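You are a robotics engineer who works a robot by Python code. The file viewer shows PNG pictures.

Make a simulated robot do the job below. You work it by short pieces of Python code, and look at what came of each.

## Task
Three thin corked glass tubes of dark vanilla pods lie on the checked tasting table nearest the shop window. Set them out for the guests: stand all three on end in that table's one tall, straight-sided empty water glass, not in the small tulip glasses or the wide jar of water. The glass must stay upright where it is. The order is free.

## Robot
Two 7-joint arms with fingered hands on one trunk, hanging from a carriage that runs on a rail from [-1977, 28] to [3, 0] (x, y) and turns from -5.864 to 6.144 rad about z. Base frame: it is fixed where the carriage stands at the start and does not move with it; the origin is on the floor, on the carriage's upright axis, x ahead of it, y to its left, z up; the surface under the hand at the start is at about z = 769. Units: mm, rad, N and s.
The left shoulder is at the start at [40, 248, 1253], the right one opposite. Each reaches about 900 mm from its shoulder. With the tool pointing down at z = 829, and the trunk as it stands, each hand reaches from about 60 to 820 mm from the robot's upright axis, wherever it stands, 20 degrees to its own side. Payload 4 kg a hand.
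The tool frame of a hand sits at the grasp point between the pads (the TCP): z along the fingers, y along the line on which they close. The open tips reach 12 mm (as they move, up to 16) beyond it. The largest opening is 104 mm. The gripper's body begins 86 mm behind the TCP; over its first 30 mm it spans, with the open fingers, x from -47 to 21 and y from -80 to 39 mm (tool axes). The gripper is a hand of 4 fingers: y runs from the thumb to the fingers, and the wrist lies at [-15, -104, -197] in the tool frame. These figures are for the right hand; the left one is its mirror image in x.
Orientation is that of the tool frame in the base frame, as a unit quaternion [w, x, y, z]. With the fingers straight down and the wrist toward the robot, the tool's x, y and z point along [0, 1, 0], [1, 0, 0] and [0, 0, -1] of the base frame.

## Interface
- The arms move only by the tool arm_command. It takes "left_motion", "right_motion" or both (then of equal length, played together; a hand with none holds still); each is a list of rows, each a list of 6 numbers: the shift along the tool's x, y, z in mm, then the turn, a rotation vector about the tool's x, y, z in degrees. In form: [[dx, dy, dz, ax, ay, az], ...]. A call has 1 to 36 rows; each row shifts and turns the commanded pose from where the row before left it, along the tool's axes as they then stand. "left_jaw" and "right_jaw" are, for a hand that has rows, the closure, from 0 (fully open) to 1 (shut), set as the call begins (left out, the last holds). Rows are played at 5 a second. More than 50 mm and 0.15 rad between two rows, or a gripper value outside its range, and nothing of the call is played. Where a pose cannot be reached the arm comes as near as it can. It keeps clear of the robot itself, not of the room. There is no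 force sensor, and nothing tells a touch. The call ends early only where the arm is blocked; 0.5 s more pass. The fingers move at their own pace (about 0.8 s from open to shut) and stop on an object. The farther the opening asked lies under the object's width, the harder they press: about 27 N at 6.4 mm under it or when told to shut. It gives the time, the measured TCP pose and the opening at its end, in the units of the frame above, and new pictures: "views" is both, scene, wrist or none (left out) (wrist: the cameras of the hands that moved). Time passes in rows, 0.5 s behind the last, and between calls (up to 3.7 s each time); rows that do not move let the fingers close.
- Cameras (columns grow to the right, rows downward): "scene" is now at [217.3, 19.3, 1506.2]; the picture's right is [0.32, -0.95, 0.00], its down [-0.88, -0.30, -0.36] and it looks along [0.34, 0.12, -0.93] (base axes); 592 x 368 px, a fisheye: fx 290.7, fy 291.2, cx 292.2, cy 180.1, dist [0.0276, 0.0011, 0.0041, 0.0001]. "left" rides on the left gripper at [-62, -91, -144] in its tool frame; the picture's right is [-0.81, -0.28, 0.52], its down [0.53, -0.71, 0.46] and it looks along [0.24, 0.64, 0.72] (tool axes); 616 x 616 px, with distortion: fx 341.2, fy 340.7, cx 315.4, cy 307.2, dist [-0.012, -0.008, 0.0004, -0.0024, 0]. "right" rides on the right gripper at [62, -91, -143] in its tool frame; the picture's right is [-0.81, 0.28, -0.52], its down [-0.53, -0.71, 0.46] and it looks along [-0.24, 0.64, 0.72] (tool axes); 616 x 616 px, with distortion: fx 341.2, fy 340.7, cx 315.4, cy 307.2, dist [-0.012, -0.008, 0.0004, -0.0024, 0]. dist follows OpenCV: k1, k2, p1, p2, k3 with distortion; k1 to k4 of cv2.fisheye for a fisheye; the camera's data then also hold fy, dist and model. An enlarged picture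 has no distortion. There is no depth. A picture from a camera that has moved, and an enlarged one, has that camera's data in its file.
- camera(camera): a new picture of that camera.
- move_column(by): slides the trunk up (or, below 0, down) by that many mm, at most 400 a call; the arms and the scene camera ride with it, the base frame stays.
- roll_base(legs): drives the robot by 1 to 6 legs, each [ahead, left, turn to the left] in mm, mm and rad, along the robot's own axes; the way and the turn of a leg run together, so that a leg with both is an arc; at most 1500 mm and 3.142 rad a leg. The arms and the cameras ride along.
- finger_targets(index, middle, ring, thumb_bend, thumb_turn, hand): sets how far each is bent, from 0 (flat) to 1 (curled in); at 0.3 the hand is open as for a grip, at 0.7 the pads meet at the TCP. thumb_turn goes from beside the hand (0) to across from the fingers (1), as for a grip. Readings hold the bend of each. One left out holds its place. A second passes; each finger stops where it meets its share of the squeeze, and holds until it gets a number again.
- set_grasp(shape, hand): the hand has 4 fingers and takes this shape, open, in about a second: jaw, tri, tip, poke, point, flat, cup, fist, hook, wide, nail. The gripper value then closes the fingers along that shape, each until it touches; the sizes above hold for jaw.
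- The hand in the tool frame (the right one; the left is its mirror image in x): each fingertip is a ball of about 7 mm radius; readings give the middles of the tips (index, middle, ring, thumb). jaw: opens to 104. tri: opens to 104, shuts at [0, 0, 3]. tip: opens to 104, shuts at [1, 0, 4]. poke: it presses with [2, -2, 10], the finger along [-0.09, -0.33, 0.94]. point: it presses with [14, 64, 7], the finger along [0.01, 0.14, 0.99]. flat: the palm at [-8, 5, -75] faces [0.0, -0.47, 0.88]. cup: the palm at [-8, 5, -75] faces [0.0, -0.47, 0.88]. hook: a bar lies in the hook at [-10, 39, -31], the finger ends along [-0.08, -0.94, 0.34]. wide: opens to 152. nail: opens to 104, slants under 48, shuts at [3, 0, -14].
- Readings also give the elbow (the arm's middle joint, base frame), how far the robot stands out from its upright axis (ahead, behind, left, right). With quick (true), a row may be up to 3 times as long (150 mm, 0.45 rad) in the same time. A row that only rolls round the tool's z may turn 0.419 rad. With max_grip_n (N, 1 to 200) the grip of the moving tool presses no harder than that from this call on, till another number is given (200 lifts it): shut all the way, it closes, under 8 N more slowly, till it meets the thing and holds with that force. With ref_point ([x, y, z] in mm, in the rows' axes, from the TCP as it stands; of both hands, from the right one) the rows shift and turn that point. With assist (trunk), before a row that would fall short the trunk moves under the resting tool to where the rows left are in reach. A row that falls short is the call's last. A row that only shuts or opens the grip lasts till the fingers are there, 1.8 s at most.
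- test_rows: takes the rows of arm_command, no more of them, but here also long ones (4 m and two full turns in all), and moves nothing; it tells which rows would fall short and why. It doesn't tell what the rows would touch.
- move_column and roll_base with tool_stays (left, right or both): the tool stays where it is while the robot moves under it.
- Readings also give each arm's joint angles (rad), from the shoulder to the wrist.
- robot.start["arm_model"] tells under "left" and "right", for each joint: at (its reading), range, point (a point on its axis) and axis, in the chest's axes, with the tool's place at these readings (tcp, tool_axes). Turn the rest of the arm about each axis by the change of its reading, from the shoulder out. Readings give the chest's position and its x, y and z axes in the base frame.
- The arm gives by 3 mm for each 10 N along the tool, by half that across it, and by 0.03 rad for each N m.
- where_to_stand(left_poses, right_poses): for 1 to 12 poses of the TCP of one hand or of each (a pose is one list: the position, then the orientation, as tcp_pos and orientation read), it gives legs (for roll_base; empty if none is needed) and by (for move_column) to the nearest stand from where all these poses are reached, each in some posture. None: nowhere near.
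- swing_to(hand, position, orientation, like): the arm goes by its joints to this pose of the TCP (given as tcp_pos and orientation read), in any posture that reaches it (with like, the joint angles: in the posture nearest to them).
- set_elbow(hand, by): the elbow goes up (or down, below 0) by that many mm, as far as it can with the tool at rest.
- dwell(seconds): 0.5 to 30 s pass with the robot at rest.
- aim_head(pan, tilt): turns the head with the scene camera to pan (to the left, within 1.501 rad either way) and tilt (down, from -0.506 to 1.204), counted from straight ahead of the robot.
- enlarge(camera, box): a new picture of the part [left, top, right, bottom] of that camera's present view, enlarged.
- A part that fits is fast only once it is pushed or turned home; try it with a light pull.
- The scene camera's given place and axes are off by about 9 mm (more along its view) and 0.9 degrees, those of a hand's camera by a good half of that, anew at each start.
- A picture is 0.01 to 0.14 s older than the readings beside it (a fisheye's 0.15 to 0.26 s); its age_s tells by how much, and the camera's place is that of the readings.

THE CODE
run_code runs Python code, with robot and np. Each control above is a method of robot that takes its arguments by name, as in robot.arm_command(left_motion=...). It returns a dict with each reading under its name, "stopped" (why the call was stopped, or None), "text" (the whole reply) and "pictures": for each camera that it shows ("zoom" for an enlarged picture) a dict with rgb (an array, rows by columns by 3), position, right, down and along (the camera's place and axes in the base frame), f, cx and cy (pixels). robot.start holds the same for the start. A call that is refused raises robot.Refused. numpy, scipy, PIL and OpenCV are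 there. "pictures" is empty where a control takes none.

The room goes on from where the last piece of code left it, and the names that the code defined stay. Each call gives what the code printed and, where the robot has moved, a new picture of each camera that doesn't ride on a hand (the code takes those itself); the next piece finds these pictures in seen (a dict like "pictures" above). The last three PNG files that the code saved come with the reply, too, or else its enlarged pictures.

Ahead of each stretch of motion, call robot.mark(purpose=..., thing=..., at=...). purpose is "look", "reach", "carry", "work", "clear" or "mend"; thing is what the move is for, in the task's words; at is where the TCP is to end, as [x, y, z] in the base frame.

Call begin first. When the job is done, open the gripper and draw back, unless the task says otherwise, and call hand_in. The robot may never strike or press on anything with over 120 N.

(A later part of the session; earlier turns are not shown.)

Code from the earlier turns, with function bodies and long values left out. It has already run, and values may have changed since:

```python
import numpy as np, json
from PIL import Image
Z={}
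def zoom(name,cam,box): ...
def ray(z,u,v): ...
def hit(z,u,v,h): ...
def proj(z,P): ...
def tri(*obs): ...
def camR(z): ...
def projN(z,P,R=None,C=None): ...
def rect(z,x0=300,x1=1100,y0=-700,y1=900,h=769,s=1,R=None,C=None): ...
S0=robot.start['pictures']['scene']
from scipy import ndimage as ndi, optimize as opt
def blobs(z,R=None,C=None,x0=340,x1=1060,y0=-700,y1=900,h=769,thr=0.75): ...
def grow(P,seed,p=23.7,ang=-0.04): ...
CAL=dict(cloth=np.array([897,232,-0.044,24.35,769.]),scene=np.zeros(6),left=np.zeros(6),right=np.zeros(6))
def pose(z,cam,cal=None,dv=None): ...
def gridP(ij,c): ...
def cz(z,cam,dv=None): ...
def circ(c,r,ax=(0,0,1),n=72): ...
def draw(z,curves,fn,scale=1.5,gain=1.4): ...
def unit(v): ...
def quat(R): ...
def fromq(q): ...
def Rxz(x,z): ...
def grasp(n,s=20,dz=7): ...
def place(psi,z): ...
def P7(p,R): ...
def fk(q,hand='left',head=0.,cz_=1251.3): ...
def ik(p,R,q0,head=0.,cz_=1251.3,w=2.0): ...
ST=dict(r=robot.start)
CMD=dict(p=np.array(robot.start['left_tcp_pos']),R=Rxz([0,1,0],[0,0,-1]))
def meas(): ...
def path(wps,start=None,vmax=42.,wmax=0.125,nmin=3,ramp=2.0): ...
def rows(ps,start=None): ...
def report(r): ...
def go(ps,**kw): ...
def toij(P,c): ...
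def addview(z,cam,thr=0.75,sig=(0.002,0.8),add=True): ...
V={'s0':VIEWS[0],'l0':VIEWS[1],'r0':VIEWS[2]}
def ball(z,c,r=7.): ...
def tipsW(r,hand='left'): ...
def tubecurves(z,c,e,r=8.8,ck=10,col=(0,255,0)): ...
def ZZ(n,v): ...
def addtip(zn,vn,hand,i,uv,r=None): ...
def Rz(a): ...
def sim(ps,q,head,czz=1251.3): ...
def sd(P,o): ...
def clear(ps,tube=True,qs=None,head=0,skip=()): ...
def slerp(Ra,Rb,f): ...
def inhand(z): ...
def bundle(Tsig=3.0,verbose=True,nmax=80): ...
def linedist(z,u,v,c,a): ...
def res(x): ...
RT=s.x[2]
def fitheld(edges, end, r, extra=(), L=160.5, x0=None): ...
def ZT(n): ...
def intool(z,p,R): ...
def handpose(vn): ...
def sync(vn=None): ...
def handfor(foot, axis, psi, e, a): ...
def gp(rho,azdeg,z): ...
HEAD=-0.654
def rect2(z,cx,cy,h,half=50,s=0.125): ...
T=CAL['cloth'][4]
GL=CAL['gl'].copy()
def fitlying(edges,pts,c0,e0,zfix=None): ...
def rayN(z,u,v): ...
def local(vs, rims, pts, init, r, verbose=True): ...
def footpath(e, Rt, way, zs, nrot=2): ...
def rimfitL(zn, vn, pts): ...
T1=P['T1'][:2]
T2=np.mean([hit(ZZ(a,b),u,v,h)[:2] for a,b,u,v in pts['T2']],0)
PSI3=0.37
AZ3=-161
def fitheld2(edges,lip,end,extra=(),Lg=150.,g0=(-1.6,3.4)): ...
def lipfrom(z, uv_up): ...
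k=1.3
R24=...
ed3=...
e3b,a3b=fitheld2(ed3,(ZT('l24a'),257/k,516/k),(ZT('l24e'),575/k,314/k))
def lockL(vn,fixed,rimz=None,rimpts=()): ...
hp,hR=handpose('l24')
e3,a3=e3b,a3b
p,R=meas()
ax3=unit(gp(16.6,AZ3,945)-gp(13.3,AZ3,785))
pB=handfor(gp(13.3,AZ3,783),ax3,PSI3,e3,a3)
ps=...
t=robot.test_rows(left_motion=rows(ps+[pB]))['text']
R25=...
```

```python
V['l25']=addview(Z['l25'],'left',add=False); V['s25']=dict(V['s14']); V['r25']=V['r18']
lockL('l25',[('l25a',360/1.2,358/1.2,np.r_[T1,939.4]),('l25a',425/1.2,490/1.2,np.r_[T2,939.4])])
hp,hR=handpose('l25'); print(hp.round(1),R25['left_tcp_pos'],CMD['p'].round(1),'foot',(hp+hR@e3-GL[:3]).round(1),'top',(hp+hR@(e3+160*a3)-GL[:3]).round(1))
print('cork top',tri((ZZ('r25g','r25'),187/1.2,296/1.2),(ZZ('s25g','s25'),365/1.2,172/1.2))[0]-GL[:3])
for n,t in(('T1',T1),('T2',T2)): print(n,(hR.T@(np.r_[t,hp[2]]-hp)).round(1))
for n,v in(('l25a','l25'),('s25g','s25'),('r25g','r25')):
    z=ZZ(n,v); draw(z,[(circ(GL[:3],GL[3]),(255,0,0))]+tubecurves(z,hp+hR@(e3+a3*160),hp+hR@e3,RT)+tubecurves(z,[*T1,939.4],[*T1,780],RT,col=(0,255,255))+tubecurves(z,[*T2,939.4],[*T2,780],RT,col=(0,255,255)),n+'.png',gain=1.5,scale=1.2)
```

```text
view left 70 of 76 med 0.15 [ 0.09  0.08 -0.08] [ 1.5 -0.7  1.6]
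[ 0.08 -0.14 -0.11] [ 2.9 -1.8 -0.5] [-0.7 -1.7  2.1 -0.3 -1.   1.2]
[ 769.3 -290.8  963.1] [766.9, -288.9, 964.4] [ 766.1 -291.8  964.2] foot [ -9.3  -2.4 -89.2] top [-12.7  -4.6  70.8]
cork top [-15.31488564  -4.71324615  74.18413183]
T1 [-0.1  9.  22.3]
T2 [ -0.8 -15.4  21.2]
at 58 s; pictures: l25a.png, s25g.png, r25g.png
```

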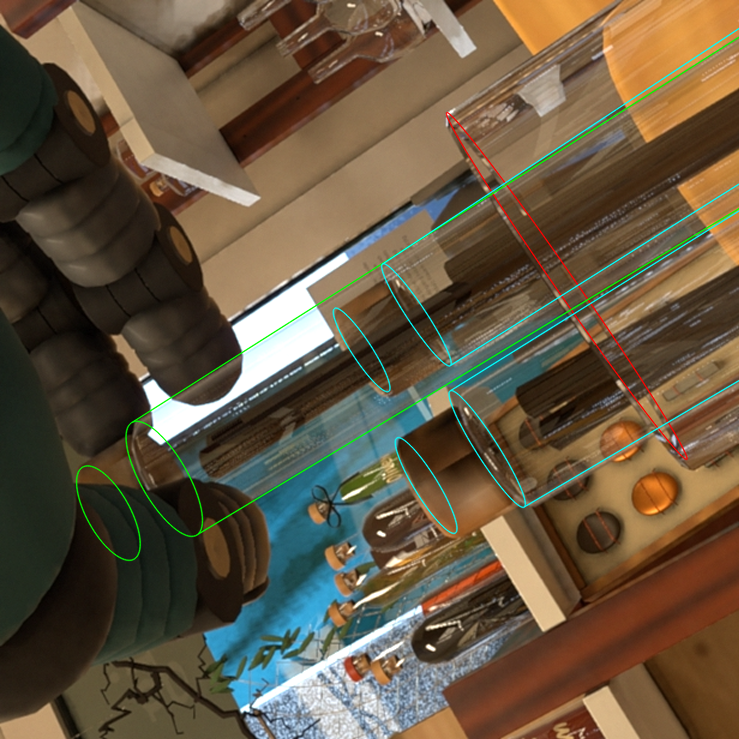

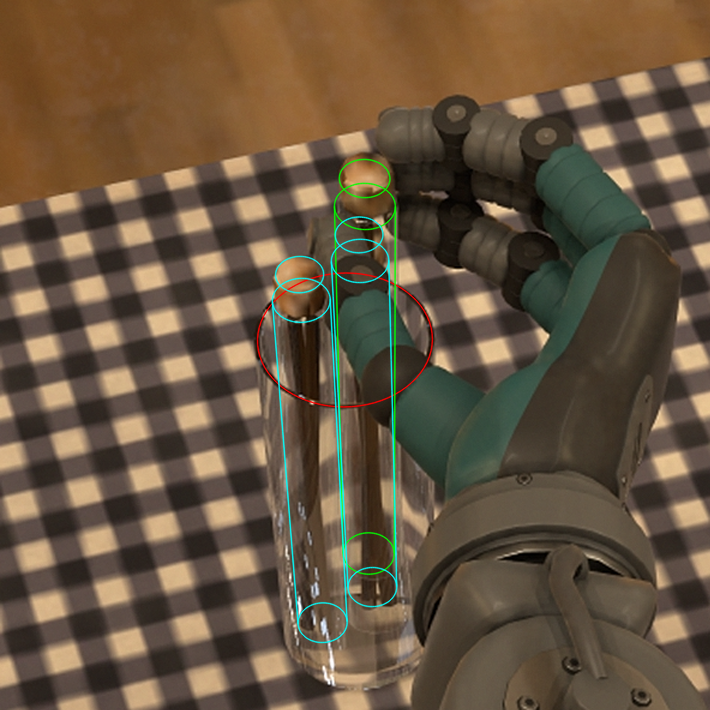

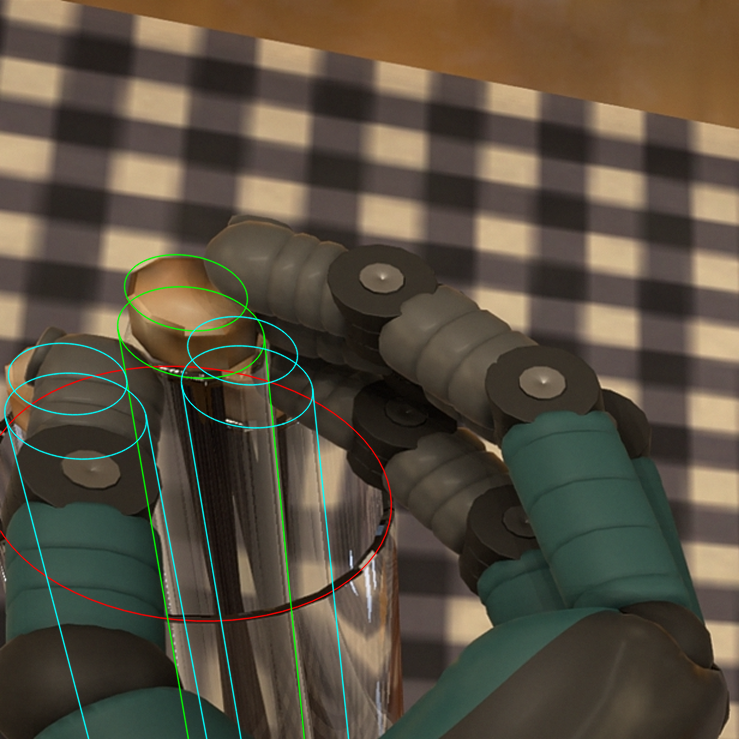

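```python
p0,R0=CMD['p'].copy(),CMD['R'].copy()
ps=[(p0+np.array([-2.3,-1.2,0])*min(1,g)+[0,0,-37.2*f],R0) for f,g in((0.08,0.7),(0.3,1),(0.58,1),(0.82,1),(0.95,1),(1.0,1))]
r=go(ps,views='both'); Z['l26']=r['pictures']['left']; Z['s26']=r['pictures']['scene']; R26=r
zoom('r26g','right',[0,190,105,295]); zoom('l26a','left',[250,260,450,460]); zoom('s26g','scene',[250,33,315,98])
for n in('r26g','l26a','s26g'): draw(Z[n],[],n+'.png',gain=1.7,scale=1.2)
```

```text
t 59.4 stopped None tcp [ 764.5 -291.1  924.8] err [ 0.7  1.9 -2.2] [ 0.49  0.17 -0.25] w 11.9
 tips [[-5.1, 12.0, 4.5], [11.3, 12.6, 4.3], [28.1, 5.8, 0.5], [0.0, -15.0, 2.5]] bend [0.66, 0.66, 0.7, 0.64, 1.0]
 q [0.908, 0.192, -1.211, 0.796, -0.815, -0.988, 0.333] elbow [410.1, 41.3, 1063.0] chest [-0.5, 0.6, 1255.1] [0.5, -0.8, -0.652]
r26g {'position': [462.3, -327.9, 1353.8], 'right': [-0.2758, -0.8102, 0.5171], 'down': [-0.8902, 0.0124, -0.4555], 'along': [0.3626, -0.586, -0.7246], 'f': 1929.3, 'cx': 1807.0, 'cy': 680.1, 'age_s': 0.093, 'rgb': (616, 616, 3)}
l26a {'position': [599.5, -254.8, 863.5], 'right': [0.386, 0.4693, -0.7942], 'down': [0.1699, 0.81, 0.5613], 'along': [0.9067, -0.3516, 0.2329], 'f': 1042.5, 'cx': 200.3, 'cy': 145.2, 'age_s': 0.098, 'rgb': (616, 616, 3)}
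s26g {'position': [184.0, -117.3, 1508.2], 'right': [-0.3263, -0.9453, 0.0], 'down': [-0.881, 0.3041, -0.3624], 'along': [0.3426, -0.1182, -0.932], 'f': 2208.4, 'cx': 376.7, 'cy': 1224.8, 'age_s': 0.176, 'rgb': (592, 592, 3)}
at 59 s; pictures: scene, r26g.png, l26a.png, s26g.png
```

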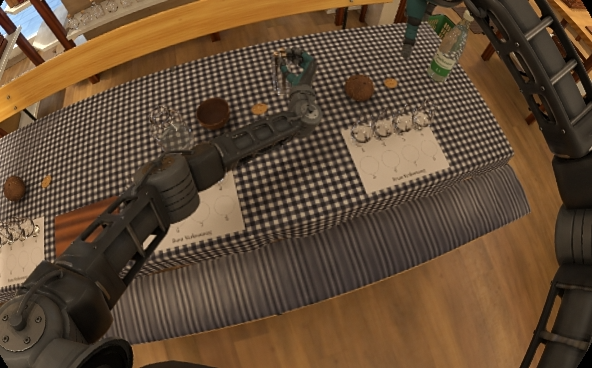

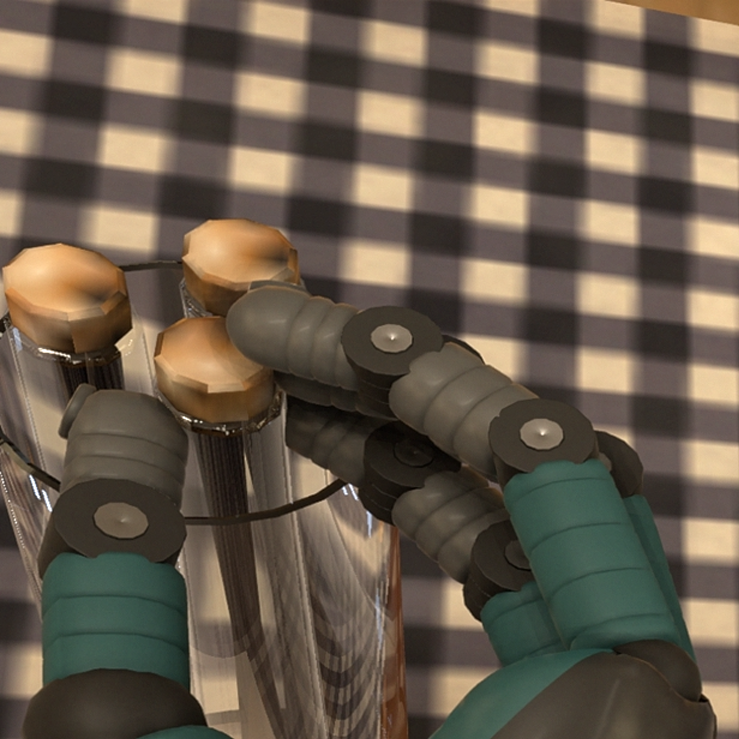

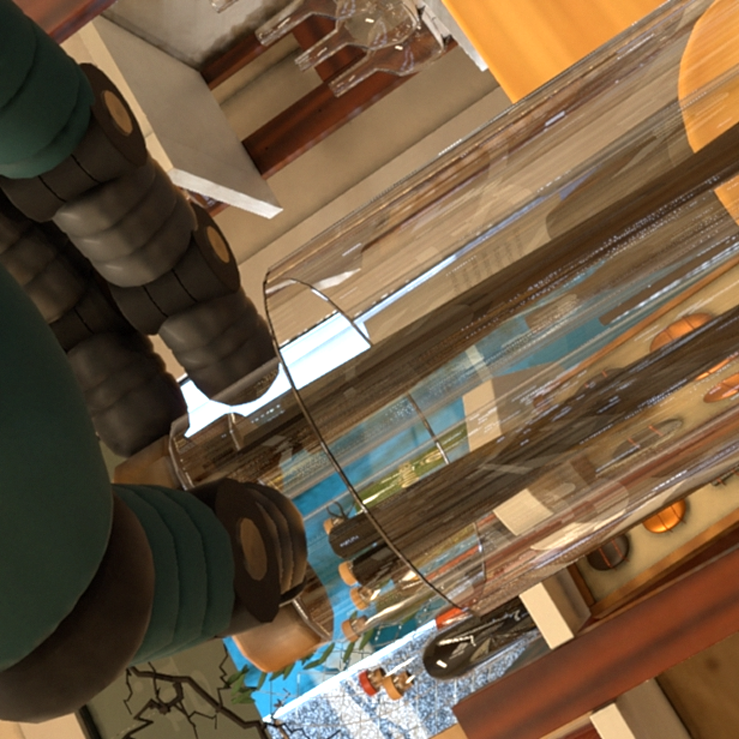

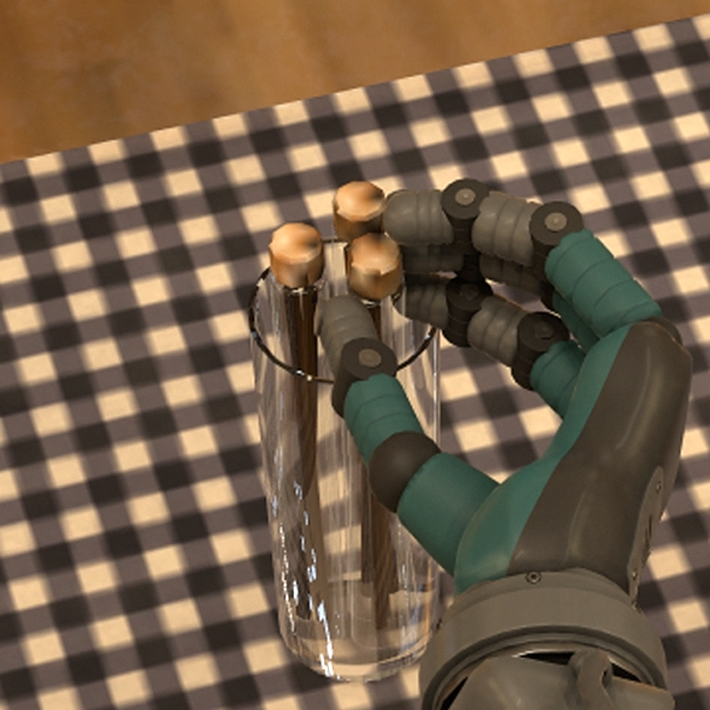

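```python
p0,R0=CMD['p'].copy(),CMD['R'].copy(); zv=R0[:,2]
pend=p0-zv*110+[0,0,150]
robot.mark(purpose='clear',thing='third vanilla tube, standing in the glass',at=[float(v) for v in pend])
ps=[(p0,R0),(p0,R0),(p0,R0),(p0-zv*1.5+[0,0,6],R0),(p0-zv*6+[0,0,22],R0),(p0-zv*16+[0,0,45],R0)]
r=go(ps,left_jaw=0.73,views='both')
zoom('r27g','right',[0,190,105,295]); zoom('s27g','scene',[250,33,315,98])
for n in('r27g','s27g'): draw(Z[n],[],n+'.png',gain=1.7,scale=1.2)
```

```text
t 61.7 stopped None tcp [ 748.7 -294.6  972.5] err [-0.2  4.2  0.7] [ 0.47  0.25 -0.27] w 28.0
 tips [[-5.5, 21.0, 4.0], [11.8, 21.1, 3.7], [28.6, 21.6, -0.9], [-0.3, -21.8, 2.9]] bend [0.59, 0.59, 0.59, 0.58, 1.0]
 q [0.92, 0.269, -1.192, 1.019, -0.712, -1.072, 0.173] elbow [426.9, 61.2, 1072.4] chest [-0.6, 0.6, 1254.7] [0.5, -0.8, -0.652]
r27g {'position': [462.2, -328.0, 1353.8], 'right': [-0.2759, -0.8104, 0.5168], 'down': [-0.8902, 0.0126, -0.4555], 'along': [0.3626, -0.5857, -0.7248], 'f': 1929.3, 'cx': 1807.0, 'cy': 680.1, 'age_s': 0.102, 'rgb': (616, 616, 3)}
s27g {'position': [183.9, -117.3, 1507.9], 'right': [-0.3263, -0.9453, 0.0001], 'down': [-0.881, 0.3041, -0.3623], 'along': [0.3425, -0.1183, -0.9321], 'f': 2208.4, 'cx': 376.7, 'cy': 1224.8, 'age_s': 0.184, 'rgb': (592, 592, 3)}
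at 62 s; pictures: scene, r27g.png, s27g.png
```

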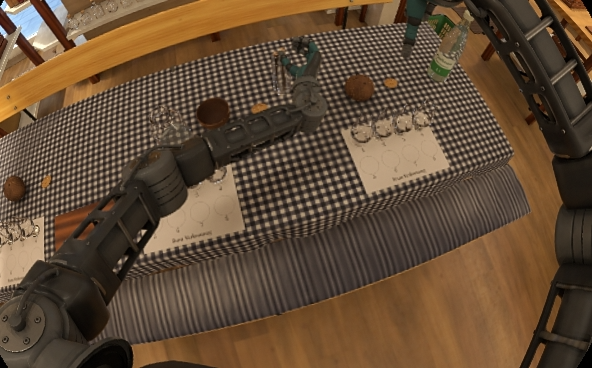

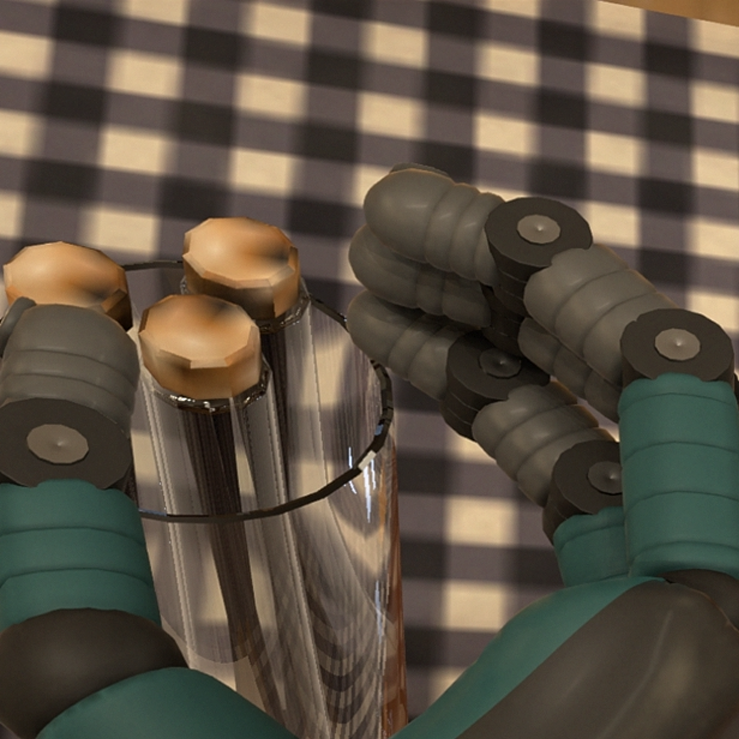

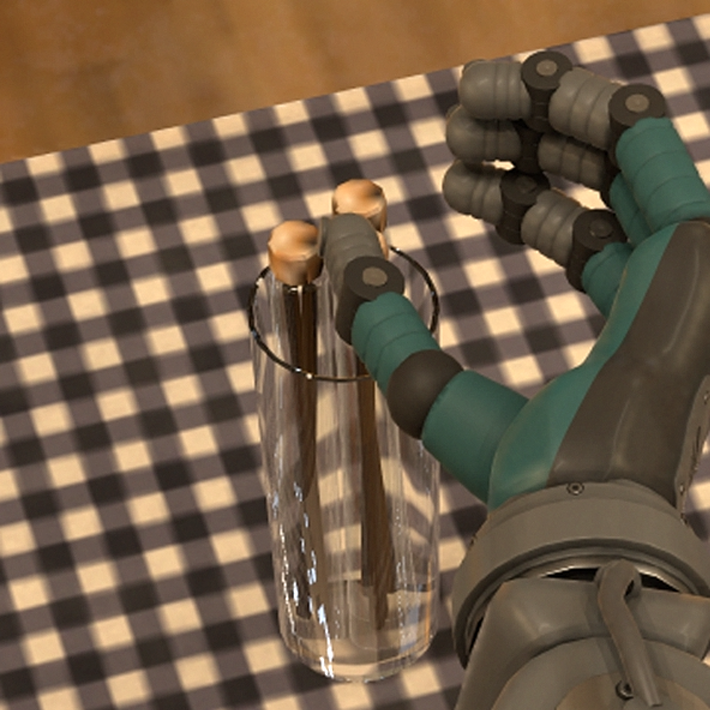

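```python
sync(); p0,R0=CMD['p'].copy(),CMD['R'].copy()
pend=np.array([665,-130,1110.]); Re=Rz(-0.3)@R0
ps=path([(p0+[-18,0,50],R0),(pend,Re)],vmax=42)
t=robot.test_rows(left_motion=rows(ps))['text']; print(len(ps),t)
qs=[q for q,_ in sim(ps,np.array(ST['r']['left_joint angles']),HEAD,1254.5)]; print(clear(ps,tube=False,qs=qs,head=HEAD))
if t.startswith('every'):
    robot.mark(purpose='clear',thing='the glass with the three vanilla tubes',at=[float(v) for v in pend])
    r=go(ps,left_jaw=0.0,views='both'); Z['s28']=r['pictures']['scene']
    V['s28']=addview(Z['s28'],'scene',add=False)
    zoom('s28g','scene',[250,38,315,103]); z=ZZ('s28g','s28')
    draw(z,[(circ(GL[:3],GL[3]),(0,255,0)),(circ([GL[0],GL[1],T],27),(0,255,0))],'f1.png',gain=1.6,scale=1.2)
    zoom('r28g','right',[0,205,115,320]); draw(Z['r28g'],[],'f2.png',gain=1.6,scale=1.0)
    a=rect(S0,h=T,R=pose(S0,'scene',CAL,V['s0']['dv'])[0],C=pose(S0,'scene',CAL,V['s0']['dv'])[1]); Rr,Cc=pose(Z['s28'],'scene',CAL,V['s28']['dv']); b=rect(Z['s28'],h=T,R=Rr,C=Cc)
    Image.fromarray(np.vstack([a[100:760],b[100:760]])).save('f3.png')
```

```text
9 every row is in reach
left fingertips at the last pose, as now bent (base frame): [[671.0, -152.0, 1101.0], [671.0, -153.0, 1119.0], [667.0, -155.0, 1135.0], [667.0, -110.0, 1108.0]]
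[('T1', (40, 0, 0)), ('T2', (45, 0, 0)), ('glass', (63, 0, 0)), ('tulip3', (119, 0, 22)), ('tulR', (127, 0, 26))]
t 64.0 stopped None tcp [ 664.7 -132.5 1108.2] err [-0.3 -2.5 -1.8] [-0.02 -0.05 -0.02] w 96.3
 tips [[-5.2, 58.3, 3.5], [11.5, 59.0, 4.0], [28.1, 58.2, 0.5], [0.7, -59.1, 2.1]] bend [0.31, 0.3, 0.3, 0.33, 0.97]
 q [0.747, 1.086, -1.047, 2.159, -0.407, -1.049, -0.04] elbow [454.5, 310.2, 1135.4] chest [0.8, -0.9, 1253.0] [0.5, -0.8, -0.652]
view scene 518 of 518 med 0.22 [ 0.03 -0.13  0.05] [-1.5 -0.2 -1.3]
s28g {'position': [184.0, -117.3, 1507.2], 'right': [-0.3263, -0.9453, 0.0], 'down': [-0.881, 0.3041, -0.3624], 'along': [0.3425, -0.1182, -0.932], 'f': 2208.4, 'cx': 376.2, 'cy': 1180.4, 'age_s': 0.192, 'rgb': (592, 592, 3)}
r28g {'position': [462.3, -327.9, 1353.8], 'right': [-0.2759, -0.8102, 0.517], 'down': [-0.8901, 0.0125, -0.4555], 'along': [0.3626, -0.5859, -0.7247], 'f': 1769.8, 'cx': 1656.3, 'cy': 544.4, 'age_s': 0.089, 'rgb': (616, 616, 3)}
at 66 s; pictures: scene, f1.png, f2.png, f3.png
```

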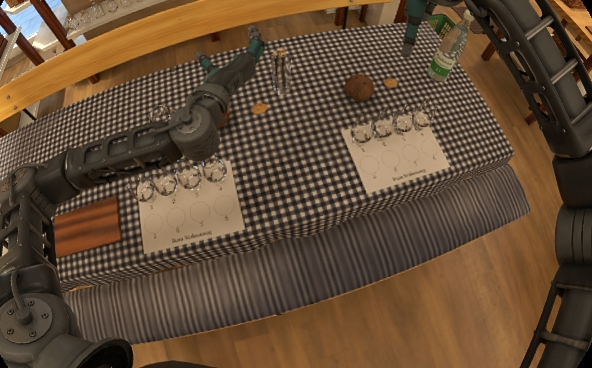

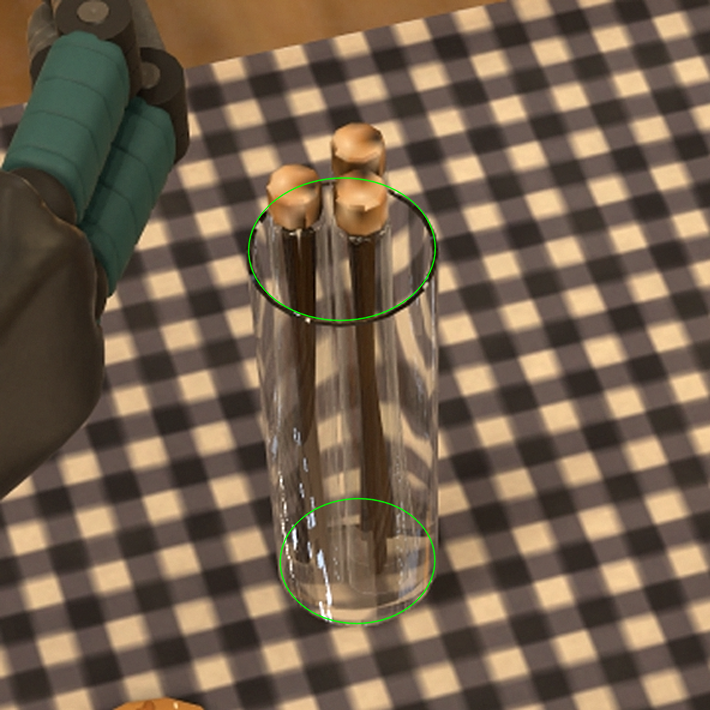

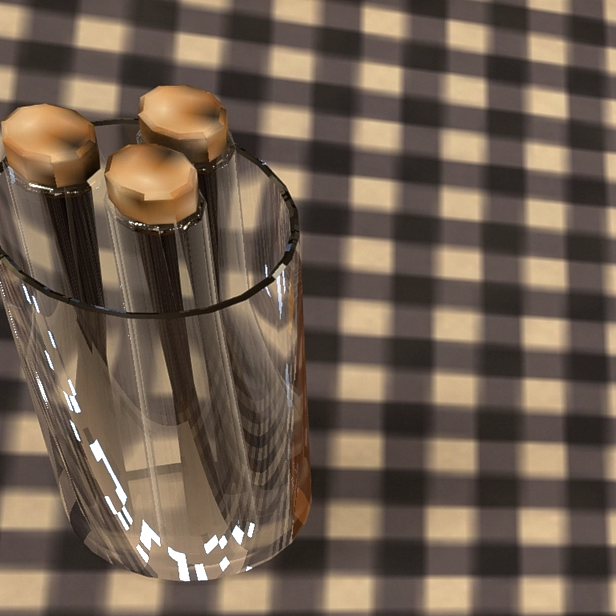

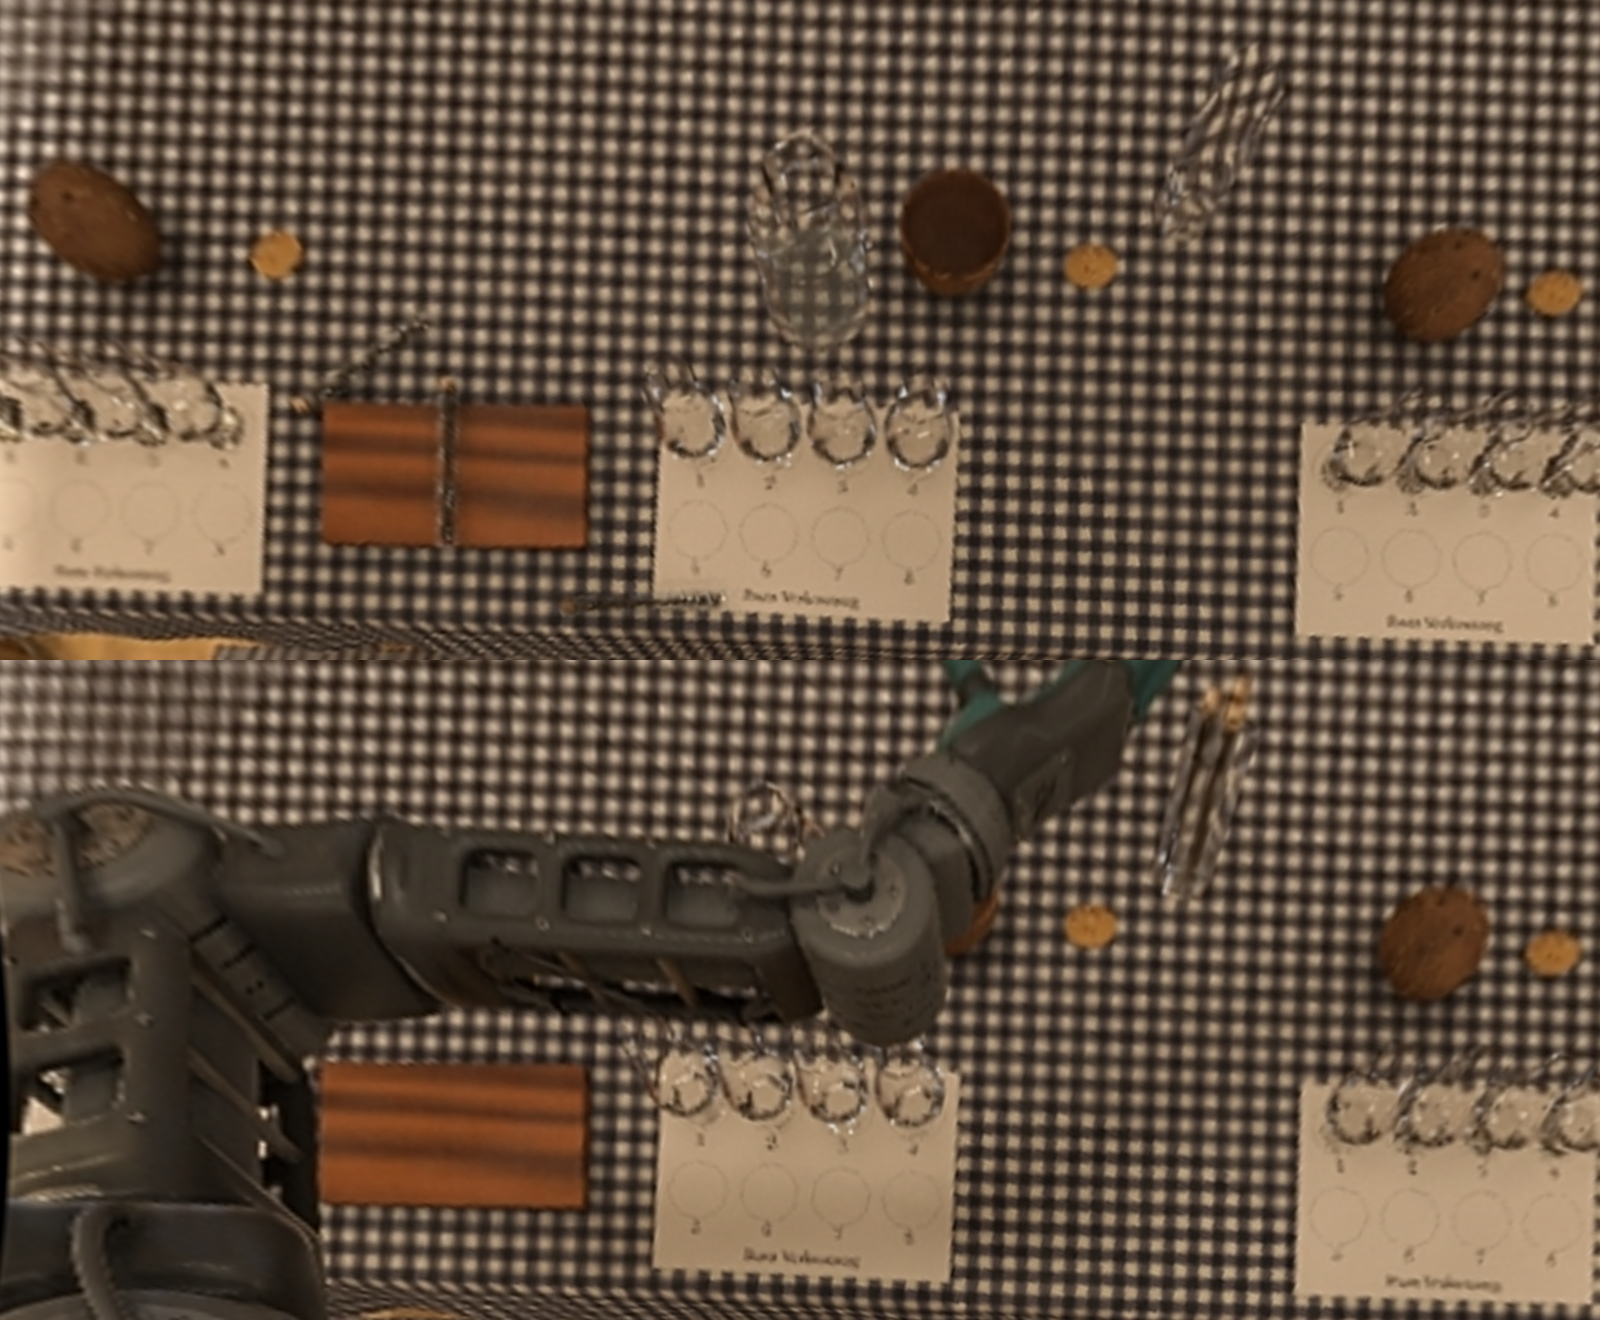

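```python
v=addview(Z['s26'],'scene',add=False); Rr,Cc=pose(Z['s26'],'scene',CAL,v['dv']); b=rect(Z['s26'],h=T,R=Rr,C=Cc)
Image.fromarray(np.vstack([a[200:720,:1100],b[200:720,:1100]])).save('f4.png')
```

```text
view scene 557 of 557 med 0.22 [-0.   -0.08  0.11] [-1.3 -0.4 -0.7]
at 66 s; pictures: f4.png
```

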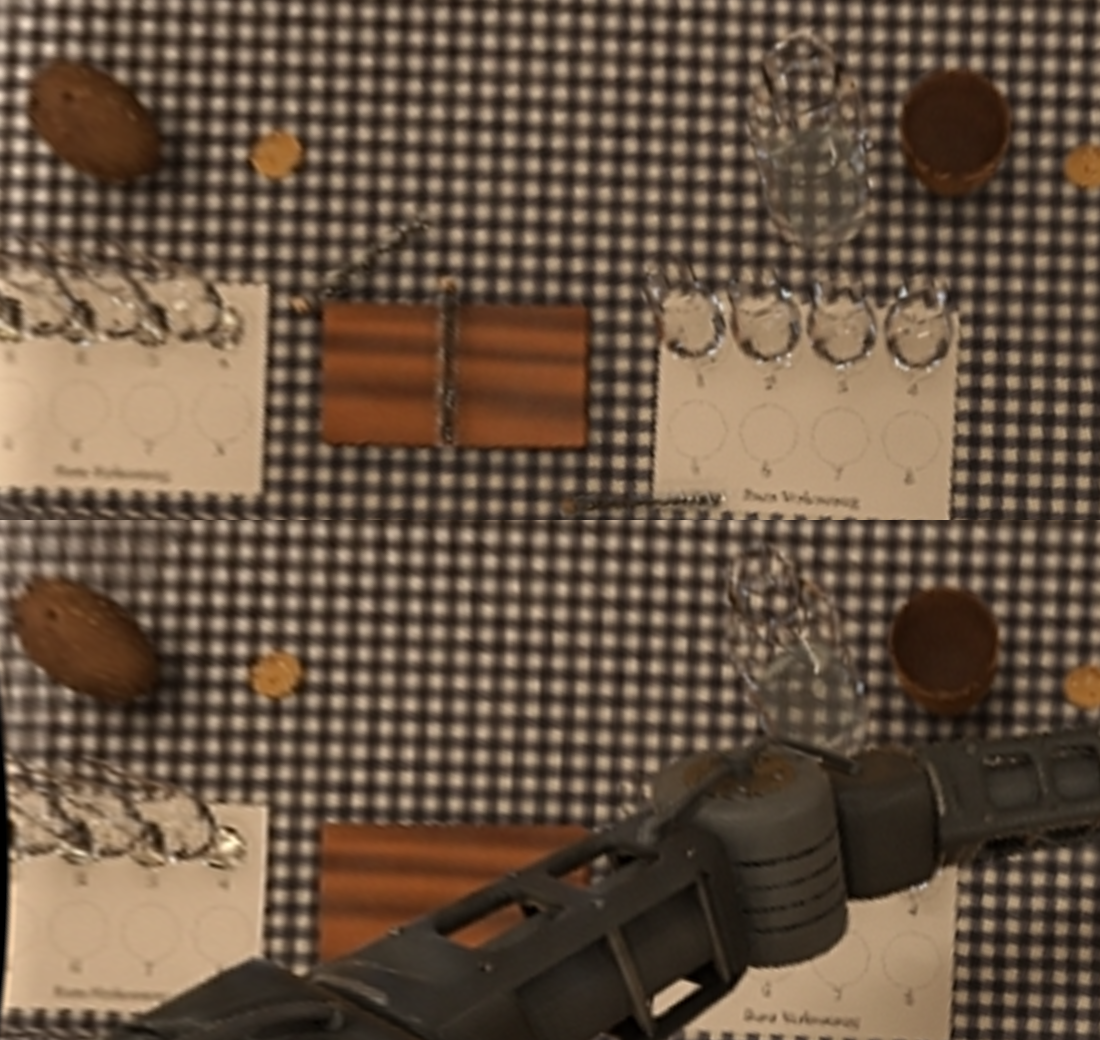

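Request:
hand_in()

```text
Handed in.
```

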